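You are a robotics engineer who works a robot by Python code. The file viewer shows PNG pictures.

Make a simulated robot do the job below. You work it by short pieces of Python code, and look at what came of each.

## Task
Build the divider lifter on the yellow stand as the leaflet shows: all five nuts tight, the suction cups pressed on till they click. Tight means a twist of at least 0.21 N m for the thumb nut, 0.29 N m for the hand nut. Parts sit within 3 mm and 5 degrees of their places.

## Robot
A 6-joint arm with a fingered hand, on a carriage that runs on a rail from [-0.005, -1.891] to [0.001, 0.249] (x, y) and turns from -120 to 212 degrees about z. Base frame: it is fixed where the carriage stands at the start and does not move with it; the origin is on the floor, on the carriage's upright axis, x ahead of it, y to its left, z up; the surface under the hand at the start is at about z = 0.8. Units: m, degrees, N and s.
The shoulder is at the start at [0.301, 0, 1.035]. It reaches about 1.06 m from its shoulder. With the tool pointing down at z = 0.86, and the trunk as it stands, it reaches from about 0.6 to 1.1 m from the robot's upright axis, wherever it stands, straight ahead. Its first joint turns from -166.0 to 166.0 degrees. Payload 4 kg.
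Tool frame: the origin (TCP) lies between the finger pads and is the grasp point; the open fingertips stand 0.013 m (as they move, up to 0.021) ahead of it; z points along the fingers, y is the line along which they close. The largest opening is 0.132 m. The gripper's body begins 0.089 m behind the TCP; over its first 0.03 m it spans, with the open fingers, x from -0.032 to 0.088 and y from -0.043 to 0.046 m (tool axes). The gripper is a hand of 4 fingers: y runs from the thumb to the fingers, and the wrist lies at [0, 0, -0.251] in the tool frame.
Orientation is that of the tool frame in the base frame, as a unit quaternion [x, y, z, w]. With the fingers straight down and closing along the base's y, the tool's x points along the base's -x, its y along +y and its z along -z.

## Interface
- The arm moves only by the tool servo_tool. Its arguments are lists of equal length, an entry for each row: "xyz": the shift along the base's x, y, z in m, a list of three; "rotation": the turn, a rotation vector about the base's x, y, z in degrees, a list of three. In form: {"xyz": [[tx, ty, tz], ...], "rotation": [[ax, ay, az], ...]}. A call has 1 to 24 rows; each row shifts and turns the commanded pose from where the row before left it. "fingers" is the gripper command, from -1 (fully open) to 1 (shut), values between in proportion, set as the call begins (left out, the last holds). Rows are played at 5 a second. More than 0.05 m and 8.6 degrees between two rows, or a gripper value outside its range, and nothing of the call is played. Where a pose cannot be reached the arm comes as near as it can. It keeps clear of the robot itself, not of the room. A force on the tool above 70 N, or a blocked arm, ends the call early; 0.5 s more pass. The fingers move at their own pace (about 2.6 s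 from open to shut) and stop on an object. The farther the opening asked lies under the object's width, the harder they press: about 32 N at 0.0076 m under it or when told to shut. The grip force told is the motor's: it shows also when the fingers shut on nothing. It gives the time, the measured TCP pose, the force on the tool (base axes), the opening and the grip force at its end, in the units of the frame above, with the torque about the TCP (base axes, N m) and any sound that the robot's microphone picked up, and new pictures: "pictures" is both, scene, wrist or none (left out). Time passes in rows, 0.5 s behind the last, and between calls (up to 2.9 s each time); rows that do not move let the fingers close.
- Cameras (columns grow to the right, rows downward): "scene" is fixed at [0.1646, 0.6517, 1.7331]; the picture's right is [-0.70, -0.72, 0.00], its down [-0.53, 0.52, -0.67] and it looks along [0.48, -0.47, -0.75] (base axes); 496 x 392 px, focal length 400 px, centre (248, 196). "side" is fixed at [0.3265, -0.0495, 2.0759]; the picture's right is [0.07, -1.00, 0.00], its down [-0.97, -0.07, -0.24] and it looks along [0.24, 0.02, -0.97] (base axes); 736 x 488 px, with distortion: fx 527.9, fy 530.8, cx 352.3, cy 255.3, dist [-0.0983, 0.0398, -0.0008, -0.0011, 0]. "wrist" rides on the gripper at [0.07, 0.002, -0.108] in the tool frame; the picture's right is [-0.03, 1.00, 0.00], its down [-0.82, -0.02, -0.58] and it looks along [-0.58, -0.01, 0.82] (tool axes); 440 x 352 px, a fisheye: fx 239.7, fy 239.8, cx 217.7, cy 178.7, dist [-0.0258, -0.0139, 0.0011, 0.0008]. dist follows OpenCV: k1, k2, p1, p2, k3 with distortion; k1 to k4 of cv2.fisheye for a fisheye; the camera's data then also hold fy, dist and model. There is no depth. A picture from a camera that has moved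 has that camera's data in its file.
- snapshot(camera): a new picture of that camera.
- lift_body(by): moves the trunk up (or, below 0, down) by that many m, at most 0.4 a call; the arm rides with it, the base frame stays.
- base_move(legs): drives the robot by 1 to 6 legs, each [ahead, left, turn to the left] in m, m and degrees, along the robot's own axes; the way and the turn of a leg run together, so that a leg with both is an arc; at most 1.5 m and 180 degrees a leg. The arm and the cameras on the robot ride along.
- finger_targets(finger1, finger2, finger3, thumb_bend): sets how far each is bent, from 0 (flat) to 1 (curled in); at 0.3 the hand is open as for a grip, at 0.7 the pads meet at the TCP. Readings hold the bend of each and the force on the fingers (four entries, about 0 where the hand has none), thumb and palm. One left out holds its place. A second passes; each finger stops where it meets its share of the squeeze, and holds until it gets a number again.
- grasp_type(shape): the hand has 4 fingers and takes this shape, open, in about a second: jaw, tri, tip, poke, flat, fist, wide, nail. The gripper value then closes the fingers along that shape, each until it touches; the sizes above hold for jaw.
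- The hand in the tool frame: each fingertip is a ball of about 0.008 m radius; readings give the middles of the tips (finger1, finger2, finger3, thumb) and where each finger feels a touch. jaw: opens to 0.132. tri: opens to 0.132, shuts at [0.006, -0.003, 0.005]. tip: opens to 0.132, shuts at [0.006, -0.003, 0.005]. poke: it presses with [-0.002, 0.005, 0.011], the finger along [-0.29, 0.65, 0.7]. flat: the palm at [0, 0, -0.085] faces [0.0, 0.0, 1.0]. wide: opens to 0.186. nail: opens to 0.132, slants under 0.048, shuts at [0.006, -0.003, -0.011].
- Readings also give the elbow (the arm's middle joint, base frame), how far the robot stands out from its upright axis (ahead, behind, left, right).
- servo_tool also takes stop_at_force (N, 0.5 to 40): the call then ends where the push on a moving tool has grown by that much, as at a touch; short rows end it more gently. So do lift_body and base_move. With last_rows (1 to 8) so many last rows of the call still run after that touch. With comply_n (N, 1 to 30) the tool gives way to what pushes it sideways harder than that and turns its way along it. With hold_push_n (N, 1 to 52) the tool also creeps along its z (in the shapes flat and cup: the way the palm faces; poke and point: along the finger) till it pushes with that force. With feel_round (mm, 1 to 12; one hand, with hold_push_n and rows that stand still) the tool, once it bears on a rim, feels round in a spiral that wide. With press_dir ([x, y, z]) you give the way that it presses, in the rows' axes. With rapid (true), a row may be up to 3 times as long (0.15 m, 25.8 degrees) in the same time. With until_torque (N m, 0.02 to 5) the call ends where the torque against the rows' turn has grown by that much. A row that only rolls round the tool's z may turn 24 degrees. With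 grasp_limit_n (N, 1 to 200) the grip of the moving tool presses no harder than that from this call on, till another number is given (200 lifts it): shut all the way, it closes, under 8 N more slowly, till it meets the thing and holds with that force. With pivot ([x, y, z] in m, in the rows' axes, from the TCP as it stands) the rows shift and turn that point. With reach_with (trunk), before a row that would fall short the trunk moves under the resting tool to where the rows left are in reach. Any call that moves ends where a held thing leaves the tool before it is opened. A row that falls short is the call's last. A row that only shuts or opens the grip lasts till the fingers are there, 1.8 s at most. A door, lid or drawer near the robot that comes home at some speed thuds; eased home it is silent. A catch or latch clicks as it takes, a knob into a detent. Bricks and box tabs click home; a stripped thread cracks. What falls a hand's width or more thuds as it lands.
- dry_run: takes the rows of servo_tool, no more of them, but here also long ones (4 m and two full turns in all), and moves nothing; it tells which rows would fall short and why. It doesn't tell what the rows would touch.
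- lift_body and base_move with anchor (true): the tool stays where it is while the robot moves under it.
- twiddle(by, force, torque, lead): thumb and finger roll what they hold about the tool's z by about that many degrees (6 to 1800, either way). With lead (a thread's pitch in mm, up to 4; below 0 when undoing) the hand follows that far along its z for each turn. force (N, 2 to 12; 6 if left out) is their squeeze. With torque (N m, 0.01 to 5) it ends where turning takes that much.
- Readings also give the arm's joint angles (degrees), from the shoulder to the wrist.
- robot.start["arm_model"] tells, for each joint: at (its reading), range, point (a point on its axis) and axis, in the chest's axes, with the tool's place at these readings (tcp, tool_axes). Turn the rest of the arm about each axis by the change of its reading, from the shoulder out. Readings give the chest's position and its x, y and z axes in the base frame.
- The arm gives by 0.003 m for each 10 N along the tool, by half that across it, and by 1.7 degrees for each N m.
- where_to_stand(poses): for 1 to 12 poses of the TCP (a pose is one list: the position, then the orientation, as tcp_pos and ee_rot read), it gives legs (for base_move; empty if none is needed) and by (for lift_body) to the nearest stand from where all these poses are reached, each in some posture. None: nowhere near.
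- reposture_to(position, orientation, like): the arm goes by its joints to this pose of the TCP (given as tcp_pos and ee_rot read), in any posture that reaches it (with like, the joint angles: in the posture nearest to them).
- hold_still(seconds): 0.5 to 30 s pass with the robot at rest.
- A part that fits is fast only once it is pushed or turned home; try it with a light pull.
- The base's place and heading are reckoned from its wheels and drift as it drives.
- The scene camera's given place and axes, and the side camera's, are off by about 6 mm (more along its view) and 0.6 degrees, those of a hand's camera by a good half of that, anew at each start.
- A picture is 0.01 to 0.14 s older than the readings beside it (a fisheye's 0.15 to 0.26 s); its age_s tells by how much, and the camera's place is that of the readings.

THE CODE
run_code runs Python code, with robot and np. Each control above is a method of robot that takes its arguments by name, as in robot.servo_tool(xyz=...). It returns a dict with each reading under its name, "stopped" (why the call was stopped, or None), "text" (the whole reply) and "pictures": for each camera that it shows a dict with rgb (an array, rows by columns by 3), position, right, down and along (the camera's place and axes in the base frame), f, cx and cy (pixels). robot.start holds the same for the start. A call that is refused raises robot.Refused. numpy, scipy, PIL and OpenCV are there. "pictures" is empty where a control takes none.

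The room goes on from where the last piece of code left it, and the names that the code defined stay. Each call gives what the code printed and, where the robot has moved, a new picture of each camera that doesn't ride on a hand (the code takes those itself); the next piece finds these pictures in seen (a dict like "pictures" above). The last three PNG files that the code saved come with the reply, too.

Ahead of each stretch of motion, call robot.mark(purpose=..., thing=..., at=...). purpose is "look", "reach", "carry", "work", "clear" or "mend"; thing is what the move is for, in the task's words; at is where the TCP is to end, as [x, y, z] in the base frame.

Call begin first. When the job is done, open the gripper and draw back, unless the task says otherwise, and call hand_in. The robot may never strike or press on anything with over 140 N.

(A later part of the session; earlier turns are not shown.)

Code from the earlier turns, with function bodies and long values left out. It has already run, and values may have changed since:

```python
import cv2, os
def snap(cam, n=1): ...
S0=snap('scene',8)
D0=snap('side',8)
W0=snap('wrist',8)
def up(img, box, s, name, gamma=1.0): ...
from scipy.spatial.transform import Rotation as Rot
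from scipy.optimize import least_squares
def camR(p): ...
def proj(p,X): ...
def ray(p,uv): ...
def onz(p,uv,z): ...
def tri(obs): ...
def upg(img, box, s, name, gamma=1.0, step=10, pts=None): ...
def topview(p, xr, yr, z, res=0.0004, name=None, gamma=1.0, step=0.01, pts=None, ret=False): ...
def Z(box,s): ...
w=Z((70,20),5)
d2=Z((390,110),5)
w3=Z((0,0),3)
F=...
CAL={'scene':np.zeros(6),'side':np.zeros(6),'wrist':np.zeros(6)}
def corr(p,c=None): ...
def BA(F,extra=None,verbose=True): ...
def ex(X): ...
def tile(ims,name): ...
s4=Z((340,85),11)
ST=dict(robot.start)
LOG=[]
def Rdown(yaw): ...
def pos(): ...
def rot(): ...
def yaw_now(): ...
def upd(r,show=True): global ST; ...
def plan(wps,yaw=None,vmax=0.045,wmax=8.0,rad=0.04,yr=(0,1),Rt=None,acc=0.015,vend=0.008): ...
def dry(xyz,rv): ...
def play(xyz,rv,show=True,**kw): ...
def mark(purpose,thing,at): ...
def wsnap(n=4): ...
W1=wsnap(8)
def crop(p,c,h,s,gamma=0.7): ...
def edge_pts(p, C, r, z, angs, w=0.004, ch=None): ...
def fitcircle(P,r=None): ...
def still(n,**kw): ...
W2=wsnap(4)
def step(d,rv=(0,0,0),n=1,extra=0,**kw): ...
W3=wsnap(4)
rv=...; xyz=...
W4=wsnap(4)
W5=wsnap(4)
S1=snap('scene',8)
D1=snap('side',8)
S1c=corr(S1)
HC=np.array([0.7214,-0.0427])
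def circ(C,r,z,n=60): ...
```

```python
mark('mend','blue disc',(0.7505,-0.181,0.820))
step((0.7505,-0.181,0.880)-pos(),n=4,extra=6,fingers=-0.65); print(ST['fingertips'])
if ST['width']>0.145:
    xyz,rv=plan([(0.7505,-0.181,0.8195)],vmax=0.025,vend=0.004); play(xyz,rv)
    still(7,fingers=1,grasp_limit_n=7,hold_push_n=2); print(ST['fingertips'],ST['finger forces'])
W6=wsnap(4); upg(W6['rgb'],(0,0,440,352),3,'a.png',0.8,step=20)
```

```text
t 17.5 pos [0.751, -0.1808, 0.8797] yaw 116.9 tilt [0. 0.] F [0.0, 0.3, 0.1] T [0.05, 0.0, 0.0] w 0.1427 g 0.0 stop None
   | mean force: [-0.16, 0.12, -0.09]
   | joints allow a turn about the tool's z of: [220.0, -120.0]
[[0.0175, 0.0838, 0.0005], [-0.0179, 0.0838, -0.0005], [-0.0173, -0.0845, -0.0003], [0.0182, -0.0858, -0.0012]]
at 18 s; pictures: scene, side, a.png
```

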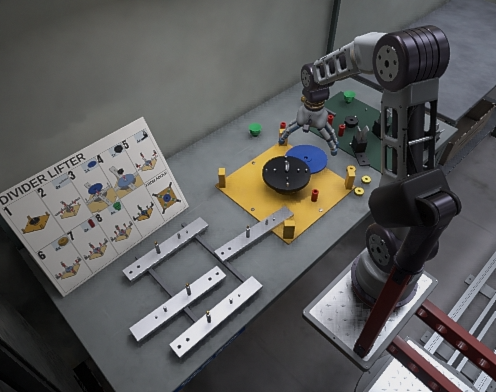

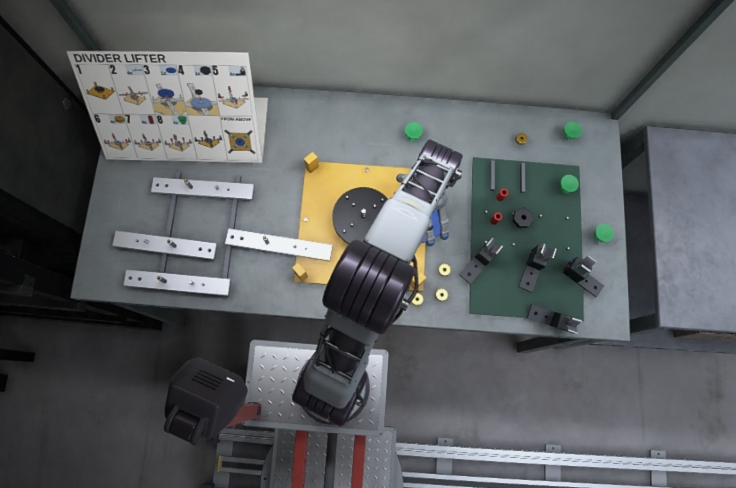

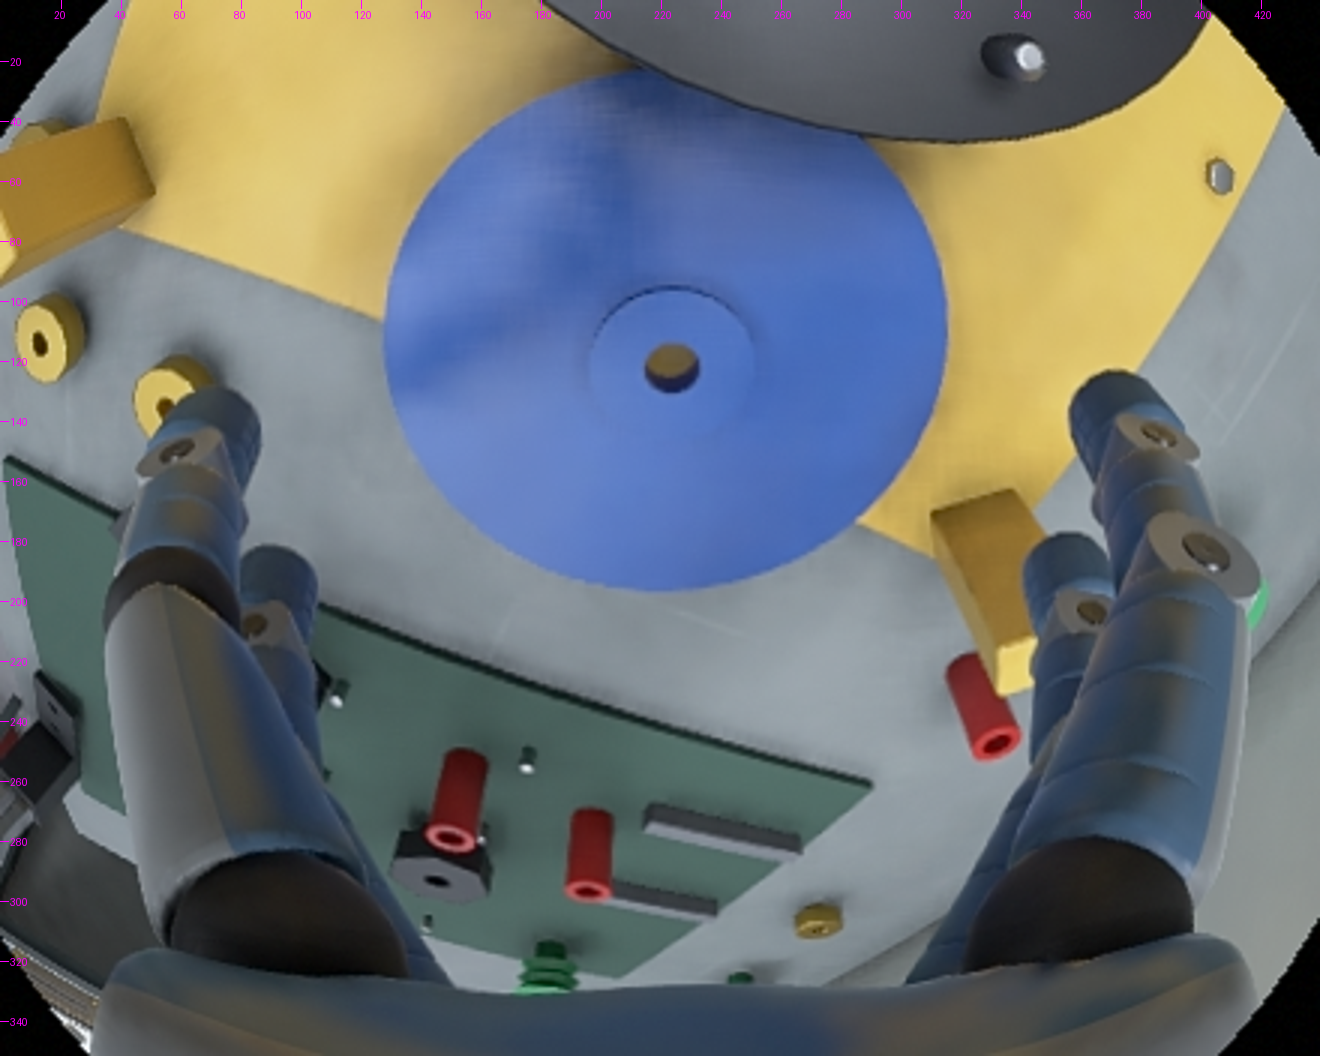

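```python
xyz,rv=plan([(0.7507,-0.181,0.8195)],vmax=0.025,vend=0.004); play(xyz,rv)
still(8,fingers=1,grasp_limit_n=7,hold_push_n=2); print(ST['fingertips'],ST['finger forces'])
W7=wsnap(4); upg(W7['rgb'],(0,0,440,352),3,'a.png',0.8,step=20)
```

```text
t 18.7 pos [0.7497, -0.1823, 0.8176] yaw 116.9 tilt [0. 0.] F [-0.1, 0.1, 0.3] T [0.01, 0.03, -0.02] w 0.1523 g 0.1 stop None
   | joints allow a turn about the tool's z of: [220.0, -120.0]
t 21.3 pos [0.7501, -0.1825, 0.8197] yaw 116.9 tilt [-0.2 -0. ] F [0.8, -0.6, 2.3] T [0.04, 0.03, 0.02] w 0.1294 g 7.2 stop None
   | mean force: [-0.39, -0.52, 2.48]
   | touch: [[0.0169, 0.0702, 0.0039], [-0.017, 0.0695, 0.0044], [-0.0163, -0.0657, 0.0016], [0.0169, -0.0688, 0.0039]]
   | joints allow a turn about the tool's z of: [220.0, -120.0]
[[0.0175, 0.0759, 0.0038], [-0.0179, 0.0751, 0.0036], [-0.0177, -0.0696, 0.0046], [0.019, -0.0728, 0.0045]] [8.1, 6.0, 7.4, 0.0, 8.2, 0.0]
at 21 s; pictures: scene, side, a.png
```

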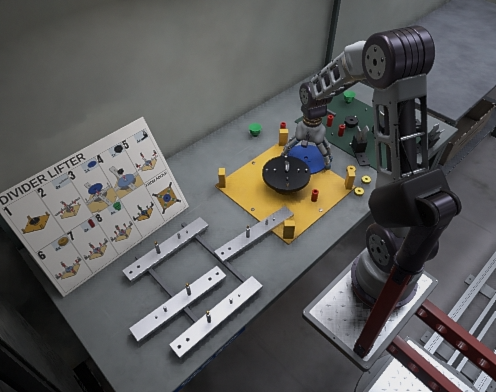

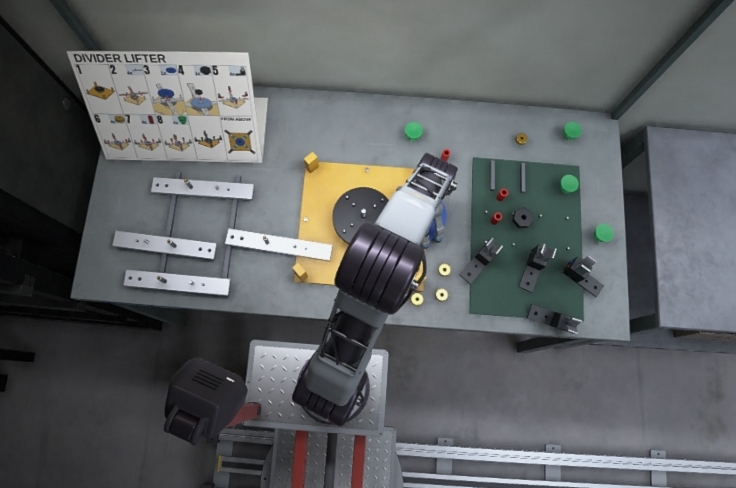

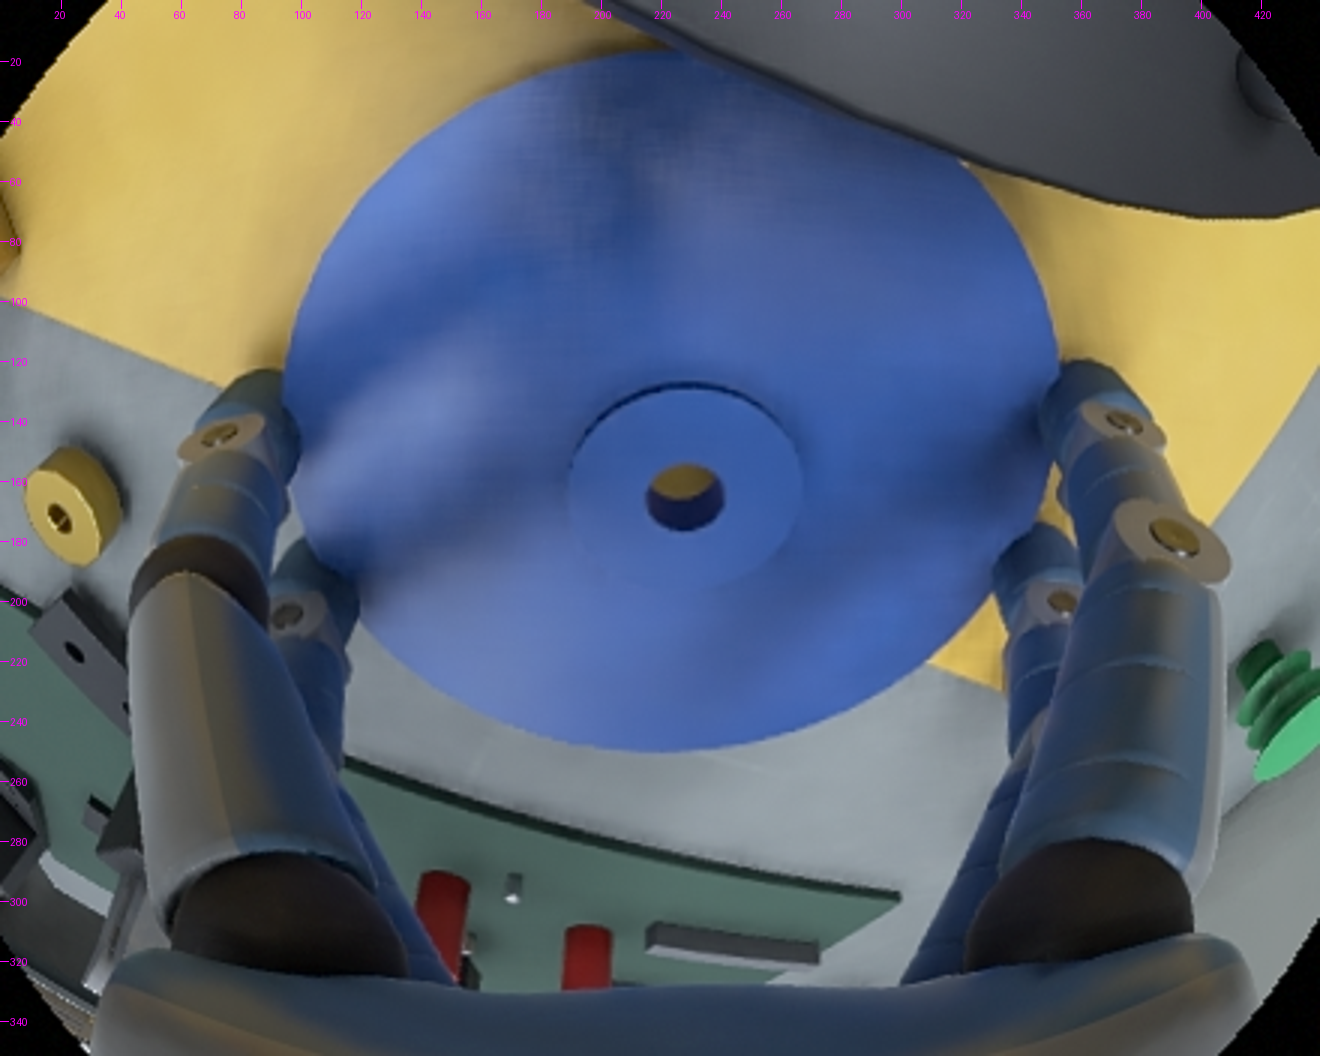

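```python
mark('carry','blue disc',(0.745,-0.262,0.820))
step((0,0,0.0045),n=2,extra=3); print(ST['fingertips'],ST['finger forces'])
W8=wsnap(2); upg(W8['rgb'],(0,0,440,352),3,'a.png',0.8,step=20)
```

```text
t 22.4 pos [0.7501, -0.1832, 0.8227] yaw 116.9 tilt [-0.1 -0.1] F [-0.3, 0.8, -3.4] T [0.01, -0.01, -0.01] w 0.1292 g 6.9 stop None
   | mean force: [0.03, -0.08, -3.18]
   | touch: [[0.0168, 0.0705, 0.005], [-0.0166, 0.0686, 0.0038], [-0.0173, -0.0649, 0.0024], [0.0172, -0.0658, 0.0001]]
   | joints allow a turn about the tool's z of: [220.0, -120.0]
[[0.018, 0.076, 0.0049], [-0.0179, 0.0751, 0.0036], [-0.0177, -0.0696, 0.0046], [0.0191, -0.072, 0.0052]] [7.6, 5.9, 7.2, 0.1, 6.7, 0.0]
at 22 s; pictures: scene, side, a.png
```

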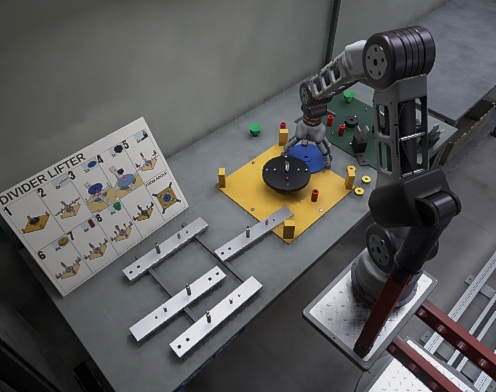

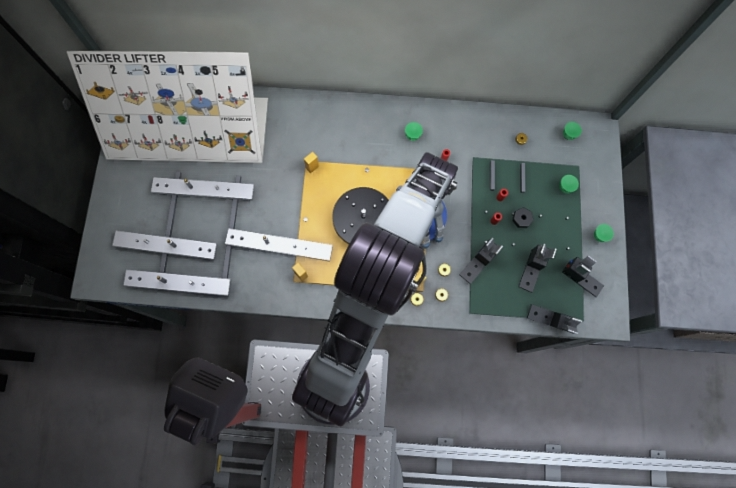

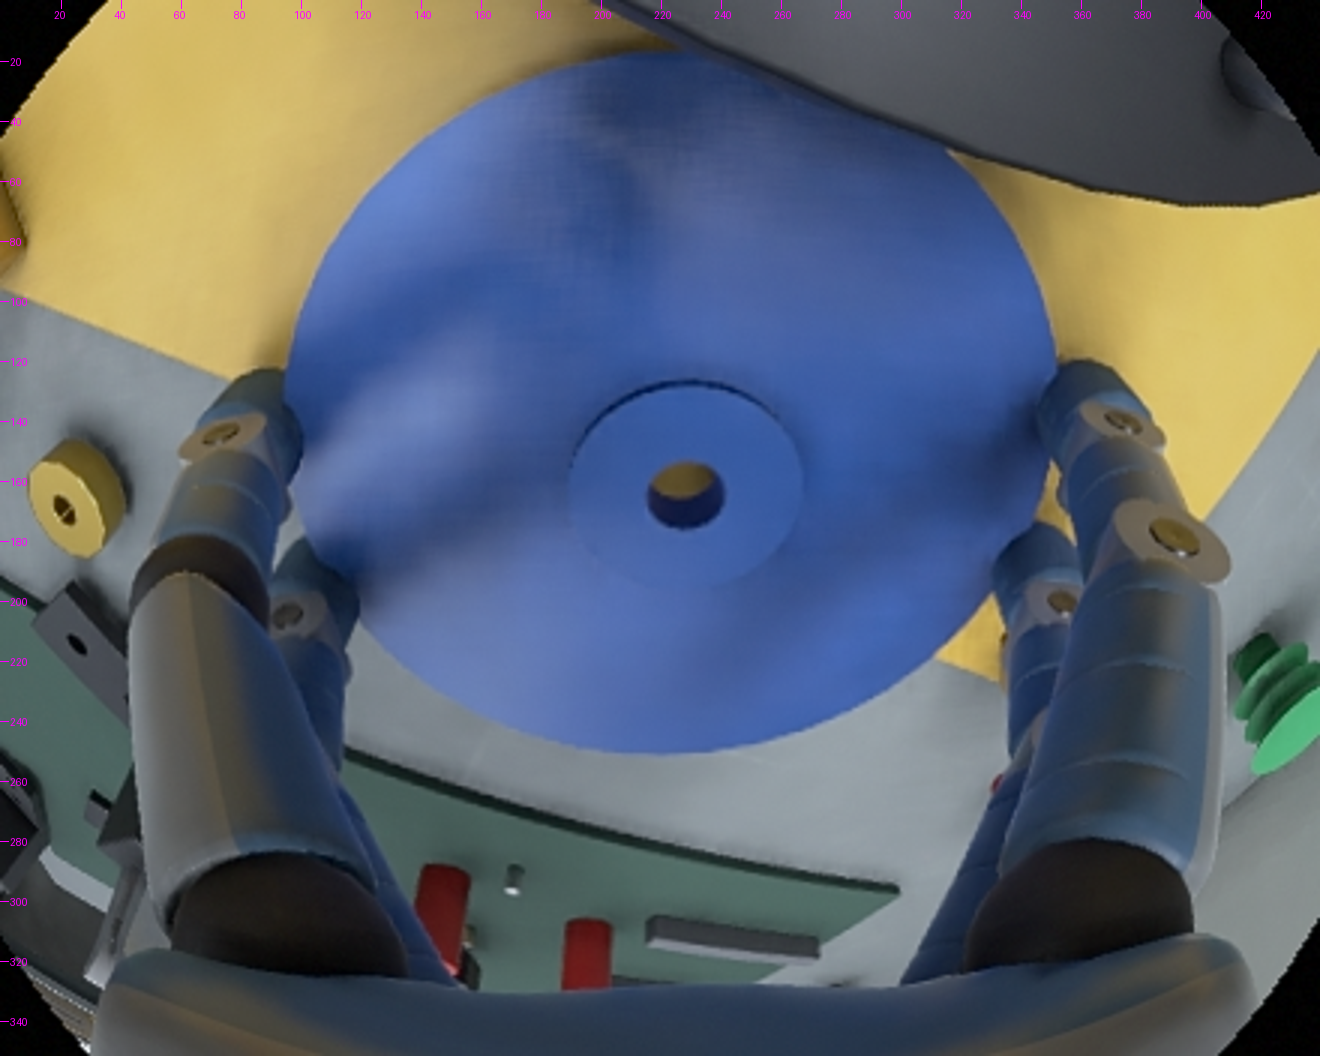

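```python
print(tri([(corr(W1),w3(826,760)),(corr(W6),w3(872,785)),(corr(W8),w3(899,890)),(corr(D0),d2(417,238))]))
xyz,rv=plan([(0.746,-0.22,0.8245),(0.745,-0.262,0.8235)],vmax=0.012,acc=0.005,vend=0.003)
play(xyz,rv); print(ST['fingertips'],ST['finger forces'])
W9=wsnap(2); upg(W9['rgb'],(0,0,440,352),3,'a.png',0.8,step=20)
topview(corr(W9),(0.60,0.90),(-0.40,-0.14),0.821,res=0.0004,name='b.png',step=0.02,gamma=0.7)
```

```text
(array([ 0.9256424 , -0.32142698,  0.80118675]), [array([-0.43,  0.66]), array([ 0.73, -0.45]), array([-0.34, -0.25]), array([-0.05, -0.  ])])
t 24.4 pos [0.7476, -0.2509, 0.8306] yaw 117.1 tilt [1.2 0.9] F [1.8, 0.2, 3.6] T [0.17, -0.18, -0.04] w 0.1066 g 6.9 stop stopped in row 8: the held thing left the tool; the commanded pose is now the measured one
   | touch: [[0.023, 0.061, 0.0159], -, -, -]
   | joints allow a turn about the tool's z of: [230.0, -110.0]
   | stopped in row 8: the held thing left the tool; the commanded pose is now the measured one
[[0.0179, 0.0563, 0.0081], [-0.0189, 0.0546, 0.0089], [-0.0184, -0.049, 0.0078], [0.0178, -0.0555, 0.0067]] [3.4, 0.0, 0.1, 0.1, 0.0, 0.0]
at 25 s; pictures: scene, side, a.png, b.png
```

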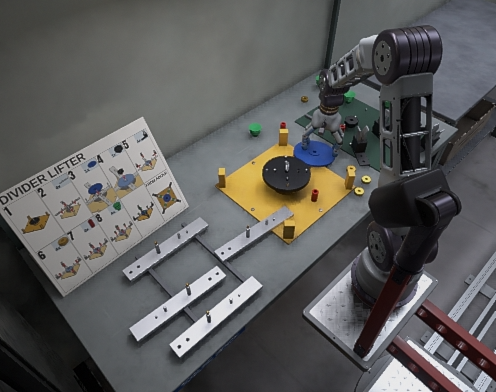

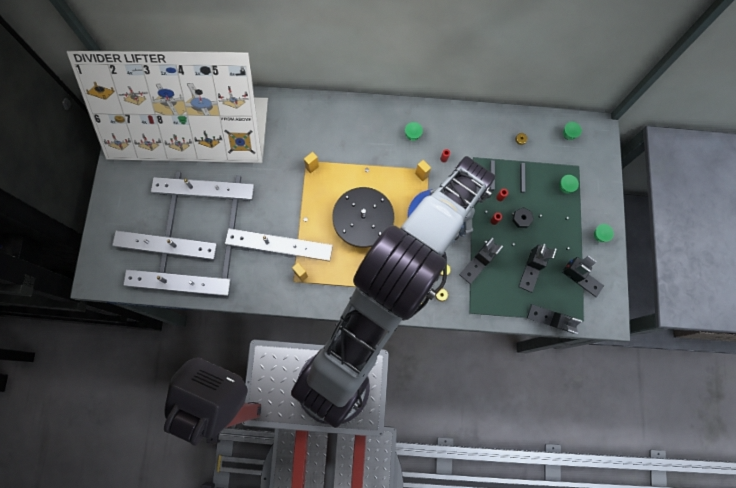

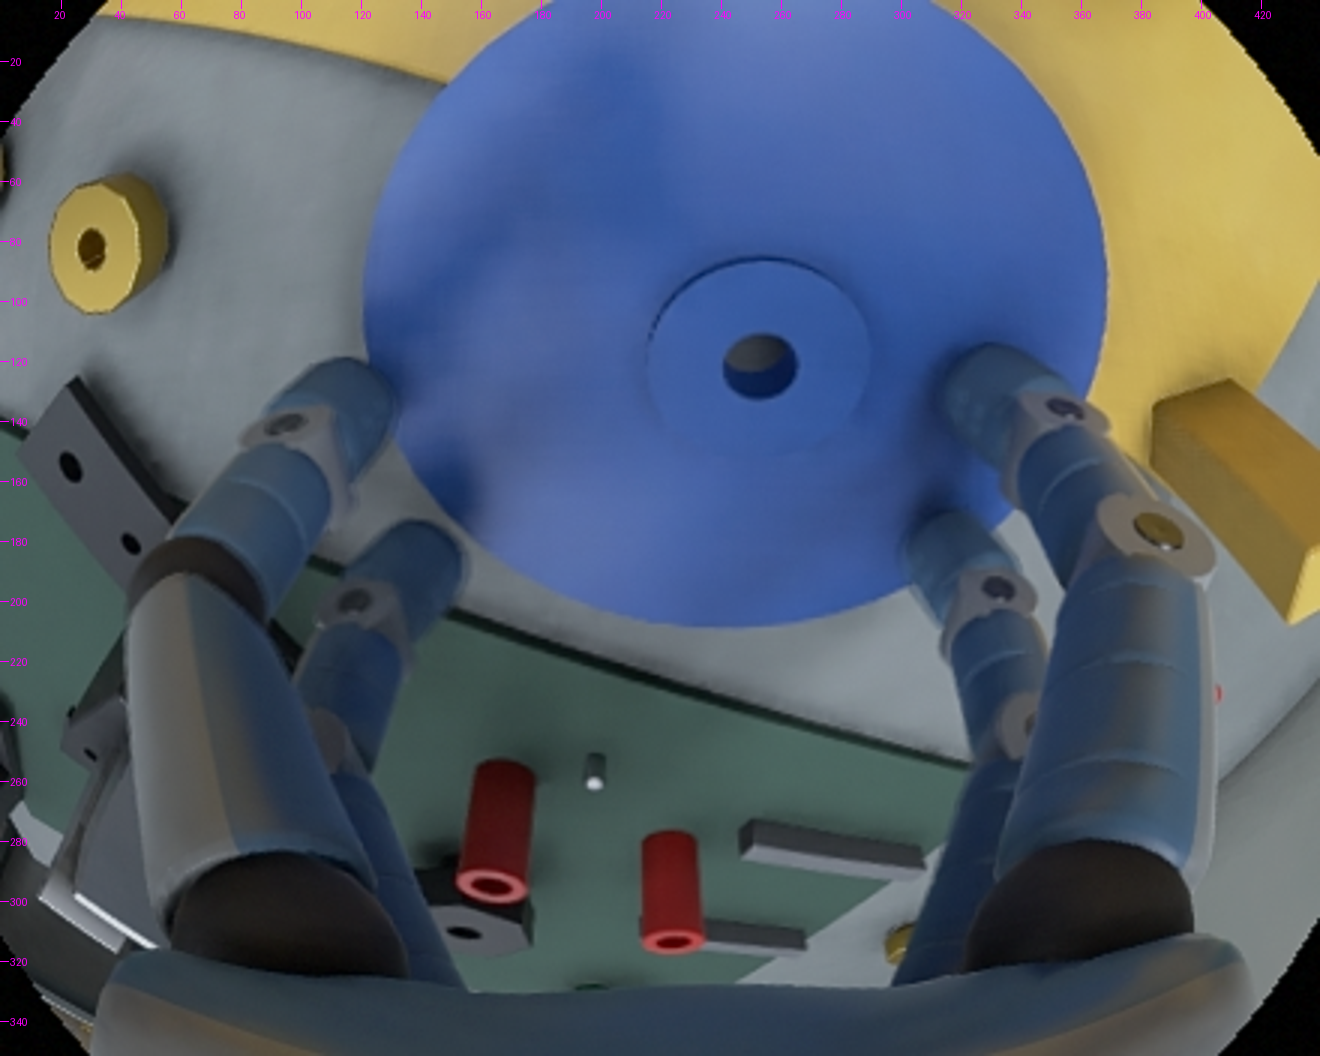

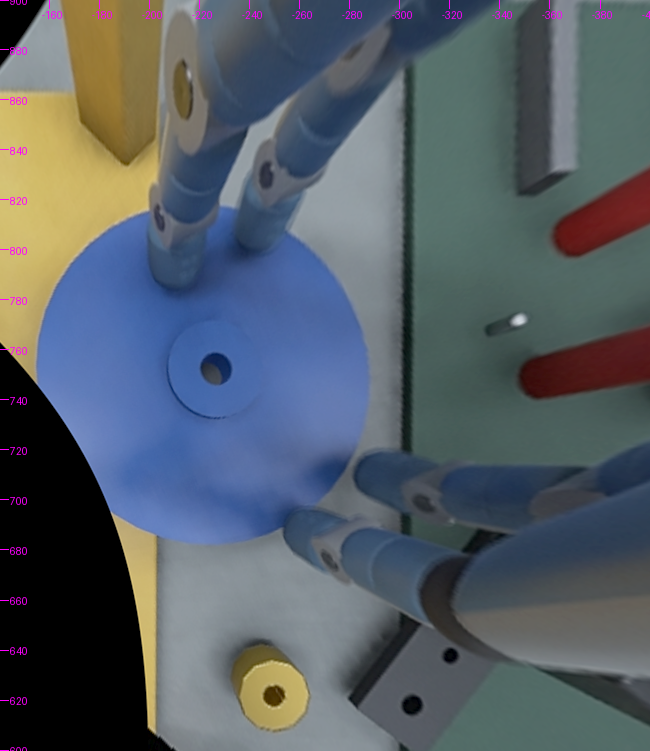

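```python
ALLW=[W0,W1,W2,W3,W5,W6,W7,W8,W9]
def nominal_mount():
    t=np.mean([p['R0'].T@(p['position0']-p['tcp0']) for p in ALLW],0)
    R=Rot.from_matrix([p['R0'].T@p['camR0'] for p in ALLW]).mean().as_matrix()
    return t,R
for p in ALLW: p['R0']=p['R']; p['tcp0']=p['tcp']; p['position0']=np.array(p['position']); p['camR0']=camR(p)
MT,MR=nominal_mount(); print(MT,Rot.from_matrix(MR).as_euler('xyz',degrees=True))
def setpose(p,t,R):
    p['tcp']=t; p['R']=R; p['position']=t+R@MT; C=R@MR; p['right'],p['down'],p['along']=C[:,0],C[:,1],C[:,2]
def fuse(p):
    R2=p['camR0']@MR.T; R=Rot.from_matrix([p['R0'],R2]).mean().as_matrix()
    t=(p['tcp0']+p['position0']-R@MT)/2
    setpose(p,t,R)
for p in ALLW: fuse(p)
def wsnap(n=3):
    p=snap('wrist',n); p['cam']='wrist'
    raw=LOG[-1]
    p['tcp0']=np.array(raw['tcp_pos']); p['R0']=Rot.from_quat(raw['ee_rot']).as_matrix(); p['position0']=np.array(p['position']); p['camR0']=camR(p)
    p['tips']=np.array(ST['fingertips']); p['joints']=ST['joint angles']; p['chest']=ST['chest position']
    fuse(p); ST['tcp_pos']=np.round(p['tcp'],5).tolist(); ST['ee_rot']=Rot.from_matrix(p['R']).as_quat().tolist()
    ALLW.append(p); return p
def toolcam(p=None):
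    q=dict(W1 if p is None else p); setpose(q,np.zeros(3),np.eye(3)); return corr(q)
def onplane(p,uv,P0,n):
    d=ray(p,uv)[0]; n=np.array(n,float); return p['position']+d*((np.array(P0)-p['position'])@n)/(d@n)
tc=toolcam()
for nm,uv,x in [('open dist R',w3(1112,417),.027),('open mid R',w3(1170,535),.029),('open dist L',w3(218,437),.027),('open dist R rear',w3(1054,597),-.009),('shut dist R',w3(811,386),.027),('shut mid R',w3(986,494),.029),('shut dist L',w3(474,406),.027),('shut dist R rear',w3(792,583),-.009)]:
    print(nm,np.round(onplane(tc,uv,(x,0,0),(1,0,0)),4))
mark('mend','blue disc',(0.753,-0.23,0.865))
xyz,rv=plan([(0.748,-0.248,0.85),(0.750,-0.232,0.865)],yaw=92,yr=(0.2,1),vmax=0.012,wmax=5)
xyz=np.r_[xyz,np.zeros((3,3))]; rv=np.r_[rv,np.zeros((3,3))]
play(xyz,rv,fingers=-0.62); print(ST['fingertips'])
W10=wsnap(4); upg(W10['rgb'],(0,0,440,352),3,'a.png',0.8,step=20)
```

```text
[ 0.07042256  0.00163043 -0.10836616] [-35.27772255  -0.00299526  91.42552579]
open dist R [ 0.027   0.0671 -0.0195]
open mid R [ 0.029   0.0542 -0.0525]
open dist L [ 0.027  -0.0666 -0.0206]
open dist R rear [-0.009   0.0681 -0.0184]
shut dist R [ 0.027   0.02   -0.0131]
shut mid R [ 0.029   0.0331 -0.0444]
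shut dist L [ 0.027  -0.026  -0.0171]
shut dist R rear [-0.009   0.0204 -0.0118]
t 27.1 pos [0.7487, -0.2315, 0.8631] yaw 91.9 tilt [-0.5 -0. ] F [0.1, 0.2, 0.2] T [0.01, -0.03, 0.0] w 0.1514 g 0.1 stop None
   | mean force: [-0.01, -0.04, 0.03]
   | joints allow a turn about the tool's z of: [200.0, -140.0]
[[0.0175, 0.0832, 0.0001], [-0.0182, 0.0826, 0.0], [-0.018, -0.0832, 0.0001], [0.0181, -0.0823, 0.0003]]
at 27 s; pictures: scene, side, a.png
```

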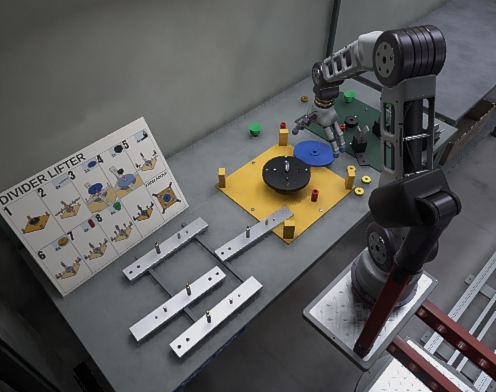

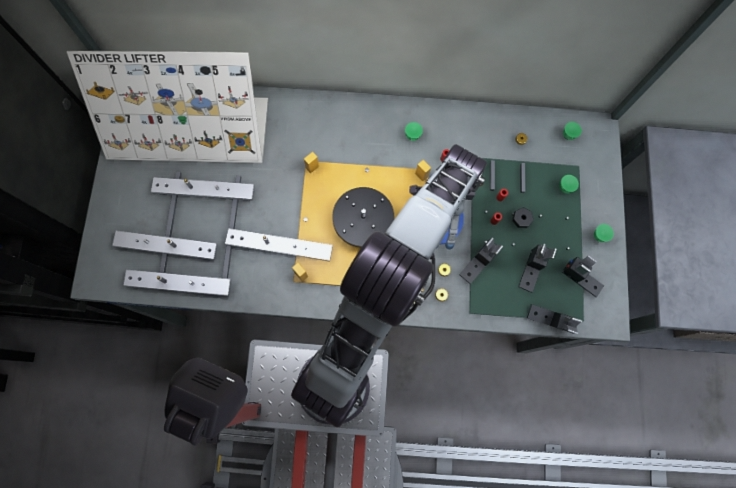

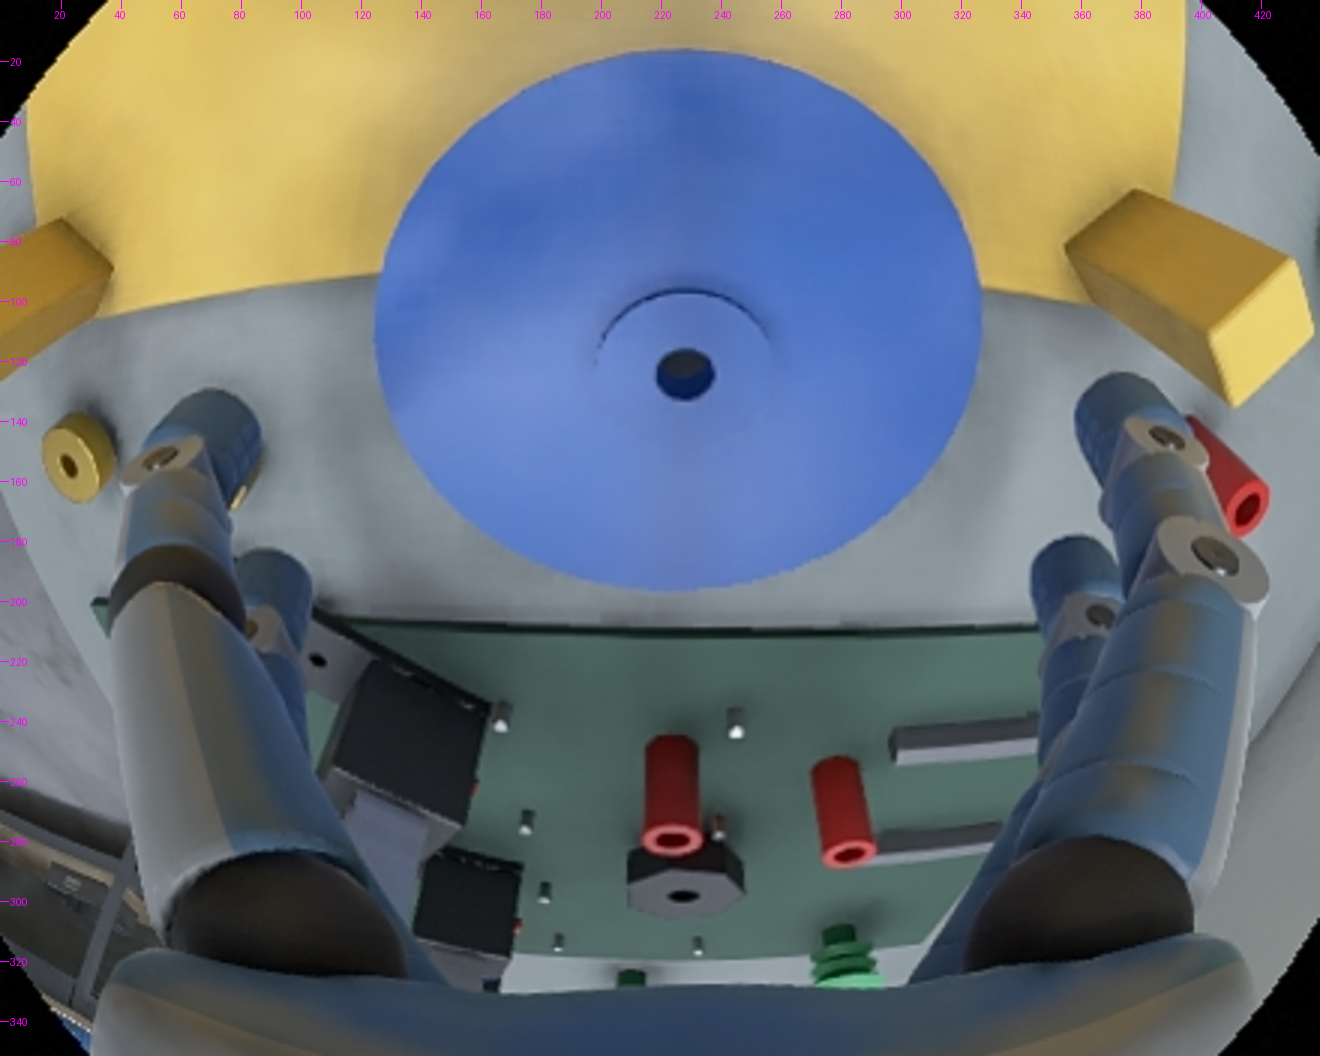

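```python
F['pm_t1']=[(W1,w3(898,631)),(W10,w3(1209,333)),(W9,w3(1306,551)),(W0,w(310,903))]
F['pm_t2']=[(W1,w3(987,606)),(W10,w3(1294,258)),(W5,w3(1166,562)),(W0,w(369,933))]
F['pm_t3']=[(W1,w3(988,648)),(W10,w3(1313,333)),(W5,w3(1158,612)),(W0,w(348,966))]
F['pm_t4']=[(W1,w3(903,673)),(W10,w3(1233,406)),(W9,w3(1288,622)),(W0,w(290,932))]
F['pm_f1']=[(W1,w3(857,519)),(W10,w3(1065,246)),(W2,w3(928,725)),(W6,w3(931,515)),(W9,w3(1154,402))]
F['pm_f2']=[(W1,w3(930,499)),(W10,w3(1137,188)),(W2,w3(1031,694)),(W6,w3(1011,489)),(W9,w3(1230,379)),(W5,w3(1068,445))]
F['mm_f1']=[(W1,w3(171,186)),(W10,w3(62,217)),(W6,w3(122,117)),(W5,w3(173,51))]
F['mm_f2']=[(W1,w3(201,253)),(W10,w3(113,269)),(W6,w3(155,193)),(W5,w3(202,126))]
F['p1']=[(W1,w3(520,738)),(W5,w3(570,740)),(W6,w3(527,767)),(W8,w3(514,887)),(W9,w3(595,783)),(W10,w3(736,732)),(D0,d2(481,508))]
F['p2']=[(W1,w3(355,679)),(W6,w3(336,700)),(W10,w3(501,724)),(D0,d2(480,659)),(S0,s4(116,643))]
F['p3']=[(W1,w3(339,757)),(W10,w3(527,828)),(D0,d2(618,671))]
F['n2']+=[(W5,w3(65,289)),(W6,w3(40,344)),(W10,w3(69,465))]
F['n3']+=[(W5,w3(204,356)),(W9,w3(92,248)),(W8,w3(65,510)),(W2,w3(53,596))]
F['sl2']+=[(W6,w3(996,743)),(W10,w3(1247,508))]
F['sl3']+=[(W5,w3(630,872)),(W6,w3(588,890)),(W9,w3(673,942)),(W10,w3(849,854))]
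F['sl4']+=[(W5,w3(490,816)),(W6,w3(451,837)),(W9,w3(492,886)),(W10,w3(672,839))]
F['hn']+=[(W5,w3(469,865)),(W6,w3(437,880)),(W9,w3(463,932)),(W10,w3(683,896))]
F['pm_o']+=[(W2,w3(1218,311)),(W3,w3(1175,277)),(W6,w3(1029,56))]
F['scr_f']+=[(W5,w3(1256,146)),(W6,w3(1221,176))]
F['b1_h']=[(S0,s4(260,840)),(D0,d2(395,821)),(W0,w3(190,255)),(W5,w3(179,502)),(W9,w3(70,466)),(W8,w3(77,644)),(W2,w3(72,703))]
F['b1_d']=[(S0,s4(234,780)),(D0,d2(430,781)),(W0,w3(176,288)),(W9,w3(131,544)),(W10,w3(318,660))]
F['disc']=F['disc'][:3]
DP={}
def BA(F,extra=None,verbose=True):
    names=list(F); cams=['scene','side','wrist']
    X0=np.array([tri([(corr(p),uv) for p,uv in F[k]])[0] for k in names])
    pics={}
    for i,k in enumerate(names):
        for p,uv in F[k]: pics.setdefault(id(p),[p,[],[]]); pics[id(p)][1].append(i); pics[id(p)][2].append(uv)
    wp=[k for k,v in pics.items() if v[0]['cam']=='wrist']; nw=len(wp)
    sig={'scene':[.004,.004,.008,.007,.007,.007],'side':[.004,.004,.008,.007,.007,.007],'wrist':[.002,.002,.004,.004,.004,.004]}
    sp=np.array([.0005]*3+[.002]*3)
    def res(x):
        C={c:x[6*i:6*i+6] for i,c in enumerate(cams)}; D=dict(zip(wp,x[18:18+6*nw].reshape(-1,6))); X=x[18+6*nw:].reshape(-1,3); r=[]
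        for k,(p,idx,uv) in pics.items():
            e=((proj(corr(p,C[p['cam']]+D.get(k,0)),X[idx])-np.array(uv))/0.3).ravel()
            r.append(np.sign(e)*np.sqrt(8*(np.sqrt(1+e*e/4)-1)))
        for c in cams: r.append(C[c]/sig[c])
        for k in wp: r.append(D[k]/sp)
        if extra: r.append(np.array(extra(dict(zip(names,X)))))
        return np.concatenate(r)
    s=least_squares(res,np.concatenate([CAL[c] for c in cams]+[np.zeros(6*nw),X0.ravel()]),x_scale=0.001,max_nfev=30)
    for i,c in enumerate(cams): CAL[c]=s.x[6*i:6*i+6]
    DP.update(dict(zip(wp,s.x[18:18+6*nw].reshape(-1,6))))
    X=dict(zip(names,s.x[18+6*nw:].reshape(-1,3)))
    cov=np.linalg.inv(s.jac.T@s.jac)
    for c in cams: print(c,np.round(CAL[c][:3]*1000,1),np.round(np.degrees(CAL[c][3:]),2))
    print('wrist sd',np.round(np.sqrt(np.diag(cov))[12:15]*1000,2),np.round(np.degrees(np.sqrt(np.diag(cov))[15:18]),2))
    if verbose:
        for k in names: print(k,np.round(X[k],4),round(max(np.abs(proj(best(p),X[k])[0]-uv).max() for p,uv in F[k]),1))
    return X
def best(p): return corr(p,CAL[p['cam']]+DP.get(id(p),0))
PT=BA(F,ex)
def img_edges(p,Xfun,params,n=41,w=3.0):
    # for model points (with normals in the picture) find the strongest colour edge within w px
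    from scipy.ndimage import gaussian_filter1d
    img=p['rgb'].astype(np.float32); uv=proj(p,Xfun(params,0)); uv2=proj(p,Xfun(params,0.01)); tg=uv2-uv; tg/=np.linalg.norm(tg,axis=1)[:,None]
    nr=np.c_[-tg[:,1],tg[:,0]]; t=np.linspace(-w,w,n)
    U=(uv[:,None,:]+t[None,:,None]*nr[:,None,:]).astype(np.float32)
    v=cv2.remap(img,U[...,0],U[...,1],cv2.INTER_CUBIC)
    g=np.linalg.norm(gaussian_filter1d(v,max(0.4*n/(2*w),1),axis=1,order=1),axis=2); i=np.argmax(g,1)
    return uv+t[i][:,None]*nr,nr,g.max(1)
def fit_circ3(ps,x0,r,angs,free=(0,1,2,3,4),ws=(8,4,2.5)):
    x=np.array(x0,float); free=list(free)
    def mk(a):
        def f(x,da):
            A=np.radians(a)+da; Rm=Rot.from_rotvec([x[3],x[4],0]).as_matrix(); rr=x[5] if len(x)>5 else r
            return x[:3]+np.c_[rr*np.cos(A),rr*np.sin(A),0*A]@Rm.T
        return f
    for w_ in ws:
        E=[img_edges(p,mk(a),x,w=w_,n=61) for p,a in zip(ps,angs)]
        def res(y):
            z=x.copy(); z[free]=y
            return np.concatenate([((proj(p,mk(a)(z,0))-e[0])*e[1]).sum(1) for p,a,e in zip(ps,angs,E)])
        s=least_squares(res,x[free],loss='cauchy',f_scale=0.4,x_scale=0.001); x[free]=s.x
    return x,np.median(np.abs(s.fun))
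x,e=fit_circ3([best(W10)],[0.755,-0.231,0.812,0.12,0],0.07,[np.arange(0,360,5)]); print(x,np.degrees(x[3:]),e)
x,e=fit_circ3([best(W10),best(W9)],x.tolist()+[0.07],0.07,[np.arange(0,360,5),np.r_[np.arange(5,60,5),np.arange(150,215,5),np.arange(250,320,5)]],free=range(6)); print(x,np.degrees(x[3:5]),e)
```

```text
scene [-0.1 -2.6  3.7] [ 0.32 -0.34  0.01]
side [-1.2 -0.1 -1.6] [-0.26 -0.1  -0.1 ]
wrist [-2.4  1.   3.7] [-0.39 -0.01 -0.12]
wrist sd [0.75 1.46 2.16] [0.1  0.12 0.13]
stud [ 0.7205 -0.0426  0.9106] 0.1
mm_o [ 0.6777 -0.0846  0.8826] 0.2
mm_i [ 0.6946 -0.0682  0.8825] 0.0
mp_o [ 0.6781 -0.0002  0.8825] 0.0
mp_i [ 0.695  -0.0173  0.8826] 0.2
pm_o [ 0.7625 -0.0852  0.8826] 0.4
pm_i [ 0.7458 -0.0683  0.8824] 0.2
pp_o [ 0.7619 -0.0007  0.8824] 0.2
pp_i [ 0.7454 -0.0174  0.8825] 0.2
scr_n [ 0.576  -0.0423  0.8133] 0.2
scr_l [0.7201 0.1013 0.8131] 0.1
scr_f [ 0.8646 -0.0431  0.8133] 0.4
n1 [ 0.5395 -0.1869  0.8181] 0.1
n2 [ 0.5544 -0.2464  0.818 ] 0.2
n3 [ 0.617  -0.2508  0.8181] 0.3
sl1 [ 0.6171 -0.0605  0.8508] 0.0
sl2 [ 0.9157 -0.2434  0.8403] 0.4
sl3 [ 0.8167 -0.3899  0.847 ] 0.6
sl4 [ 0.7528 -0.3741  0.8473] 0.5
hn [ 0.7593 -0.4422  0.8362] 0.2
cup1 [ 0.9724 -0.1575  0.8378] 0.2
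cup4 [ 0.7345 -0.6478  0.8378] 0.1
disc [ 0.7535 -0.1539  0.8243] 0.2
A_h1 [0.6587 0.2771 0.8267] 0.1
A_h2 [0.6566 0.2531 0.8264] 0.1
A_post [0.6508 0.1877 0.8717] 0.3
B_h1 [0.6206 0.3291 0.827 ] 0.2
B_h2 [0.622  0.3531 0.8271] 0.3
B_post [0.6253 0.417  0.8719] 0.3
C_h1 [0.5373 0.517  0.8262] 0.1
C_h2 [0.5368 0.4931 0.8262] 0.0
C_post [0.5355 0.4275 0.8732] 0.2
D_h1 [0.7814 0.4883 0.8262] 0.4
D_h2 [0.7817 0.4641 0.8263] 0.1
D_post [0.7817 0.3999 0.8723] 0.2
post_pp [0.8611 0.0968 0.8703] 0.4
post_mm [ 0.5788 -0.1833  0.8697] 0.9
post_pm [ 0.8616 -0.1849  0.8704] 0.5
n4 [ 0.9836 -0.4452  0.819 ] 0.0
pm_t1 [ 0.8452 -0.1884  0.8702] 0.4
pm_t2 [ 0.8652 -0.1681  0.8711] 1.6
pm_t3 [ 0.8796 -0.1816  0.8702] 0.3
pm_t4 [ 0.8571 -0.2011  0.8716] 1.2
pm_f1 [ 0.845  -0.1882  0.8114] 0.7
pm_f2 [ 0.8654 -0.1683  0.811 ] 0.5
mm_f1 [ 0.5745 -0.1675  0.8102] 0.8
mm_f2 [ 0.5942 -0.1877  0.8102] 0.6
p1 [ 0.7739 -0.3522  0.8177] 0.4
p2 [ 0.6942 -0.3522  0.8171] 0.2
p3 [ 0.6942 -0.4224  0.8162] 0.1
b1_h [ 0.6102 -0.3115  0.8147] 0.6
b1_d [ 0.6313 -0.3287  0.8141] 0.2
[ 0.760658   -0.22960081  0.81468136  0.10491591  0.14658303] [6.01123896 8.39858914] 0.5078526590239256
[ 0.75235597 -0.22487123  0.81941984  0.10572675  0.03564211  0.07103481] [6.05769659 2.04214243] 0.14810363674754998
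at 27 s; pictures: none, as the robot has not moved
```

```python
def ex2(X):
    r=ex(X)
    z=np.array([X[k][2] for k in ['pm_f1','pm_f2','mm_f1','mm_f2']]); r+=list((z-0.8082)/0.0008)
    return r
PT=BA(F,ex2,verbose=False)
for k in ['stud','mm_o','pp_o','n1','n2','n3','n4','sl1','sl2','sl3','sl4','hn','cup1','disc','A_h1','D_h1','post_pp','pm_f1','b1_h','p1']: print(k,np.round(PT[k],4))
a3=np.r_[np.arange(105,255,4)]
for p,a in ((W2,a3),(W3,a3),(W7,np.r_[a3,np.arange(20,70,4),np.arange(290,340,4)]),(W8,np.r_[a3,np.arange(20,70,4),np.arange(290,340,4)])):
    tc=toolcam(p); x,e=fit_circ3([tc],[0,0,0.003 if p is not W2 else -0.002,0,0],0.07,[a],free=(0,1,2))
    print(np.round(x,4),round(e,2),np.round(p['tips'].mean(0),4),np.round(p['tcp'],4))
print('hole W3',onplane(toolcam(W3),w3(670,498),(0,0,0.001),(0,0,1)))
x,e=fit_circ3([best(W10),best(W9)],[0.753,-0.226,0.815,0.11,0,0.07],0.07,[np.arange(0,360,5),np.r_[np.arange(5,60,5),np.arange(150,215,5),np.arange(250,320,5)]],free=range(6)); print(x,np.degrees(x[3:5]),e)
x,e=fit_circ3([best(W10)],[0.753,-0.226,0.815,0.11,0],0.07,[np.arange(0,360,5)],free=range(4)); print(x,np.degrees(x[3:]),e)
print(onz(best(W10),[w3(200,290),w3(1050,295)],0.8082), onz(best(W10),[w3(400,622),w3(1000,632)],0.803))
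```

```text
scene [-0.3 -1.7  5. ] [ 0.28 -0.33 -0.  ]
side [-1.2  0.1  0.5] [-0.28 -0.1  -0.09]
wrist [-2.4 -0.3  5.8] [-0.37 -0.04 -0.13]
wrist sd [0.75 0.76 0.72] [0.1  0.11 0.13]
stud [ 0.7205 -0.0427  0.9082]
mm_o [ 0.6777 -0.0847  0.8801]
pp_o [ 0.762  -0.0008  0.8799]
n1 [ 0.5395 -0.187   0.8156]
n2 [ 0.5543 -0.2466  0.8156]
n3 [ 0.617  -0.2509  0.8157]
n4 [ 0.9837 -0.4455  0.8163]
sl1 [ 0.6171 -0.0605  0.8484]
sl2 [ 0.9159 -0.2436  0.8376]
sl3 [ 0.8167 -0.3902  0.8444]
sl4 [ 0.7528 -0.3743  0.8447]
hn [ 0.7593 -0.4425  0.8336]
cup1 [ 0.9726 -0.1576  0.8351]
disc [ 0.7536 -0.154   0.8218]
A_h1 [0.6588 0.2771 0.8241]
D_h1 [0.7816 0.4885 0.8235]
post_pp [0.8612 0.0967 0.8678]
pm_f1 [ 0.8452 -0.1884  0.8086]
b1_h [ 0.6102 -0.3116  0.8122]
p1 [ 0.774  -0.3524  0.8151]
[-0.0007 -0.0024 -0.0045  0.      0.    ] 0.17 [-0.0001  0.0003 -0.0011] [ 0.7541 -0.1547  0.8149]
[ 0.0017 -0.0026  0.0005  0.      0.    ] 0.2 [ 0.0002 -0.0002  0.0047] [ 0.7565 -0.1542  0.8201]
[ 0.0021 -0.0006 -0.0008  0.      0.    ] 0.35 [0.0002 0.0021 0.0041] [ 0.7504 -0.1824  0.8198]
[ 0.0027  0.0011 -0.0019  0.      0.    ] 0.87 [0.0004 0.0024 0.0046] [ 0.7506 -0.1835  0.8222]
hole W3 [0.00078815 0.00006028 0.001     ]
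[ 0.75239284 -0.22499898  0.81690609  0.10543852  0.0364541   0.07104163] [6.04118224 2.0886661 ] 0.15737468752098988
[ 0.75126381 -0.22391156  0.81903668  0.09976737  0.        ] [5.71624933 0.        ] 0.4201141126781105
[[ 0.62607898 -0.20001     0.8082    ]
 [ 0.8437671  -0.20196143  0.8082    ]] [[ 0.66285758 -0.31697062  0.803     ]
 [ 0.86439836 -0.31959227  0.803     ]]
at 27 s; pictures: none, as the robot has not moved
```

```python
mark('mend','blue disc',(0.7525,-0.231,0.812))
xyz,rv=plan([(0.7525,-0.231,0.84),(0.7525,-0.231,0.8125)],yaw=90,yr=(0,0.5),vmax=0.015,vend=0.003); play(xyz,rv)
print(ST['finger forces'])
still(6,fingers=1,grasp_limit_n=10,hold_push_n=1.5); print(ST['fingertips'],ST['finger forces'])
W11=wsnap(2); upg(W11['rgb'],(0,0,440,352),3,'a.png',0.8,step=20)
```

```text
t 28.6 pos [0.7531, -0.2324, 0.813] yaw 90.2 tilt [ 0.  -0.3] F [0.2, 0.0, 0.0] T [0.01, 0.0, 0.01] w 0.1514 g 0.1 stop None
   | joints allow a turn about the tool's z of: [200.0, -140.0]
[0.0, 0.1, 0.1, 0.0, 0.1, 0.1]
t 31.1 pos [0.7523, -0.2332, 0.8136] yaw 90.2 tilt [ 0.  -0.3] F [-0.2, -0.2, 2.3] T [0.0, 0.05, 0.02] w 0.1306 g 9.8 stop None
   | mean force: [-0.86, -0.05, 2.34]
   | touch: [[0.0171, 0.0688, -0.0014], [-0.0173, 0.066, 0.0019], [-0.0165, -0.0661, 0.0005], [0.017, -0.0688, -0.0054]]
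   | joints allow a turn about the tool's z of: [200.0, -140.0]
[[0.0181, 0.0763, 0.0047], [-0.0183, 0.0708, 0.0044], [-0.0183, -0.072, 0.0056], [0.0191, -0.0762, 0.0046]] [9.5, 10.4, 9.6, 0.0, 10.7, 0.0]
at 31 s; pictures: scene, side, a.png
```

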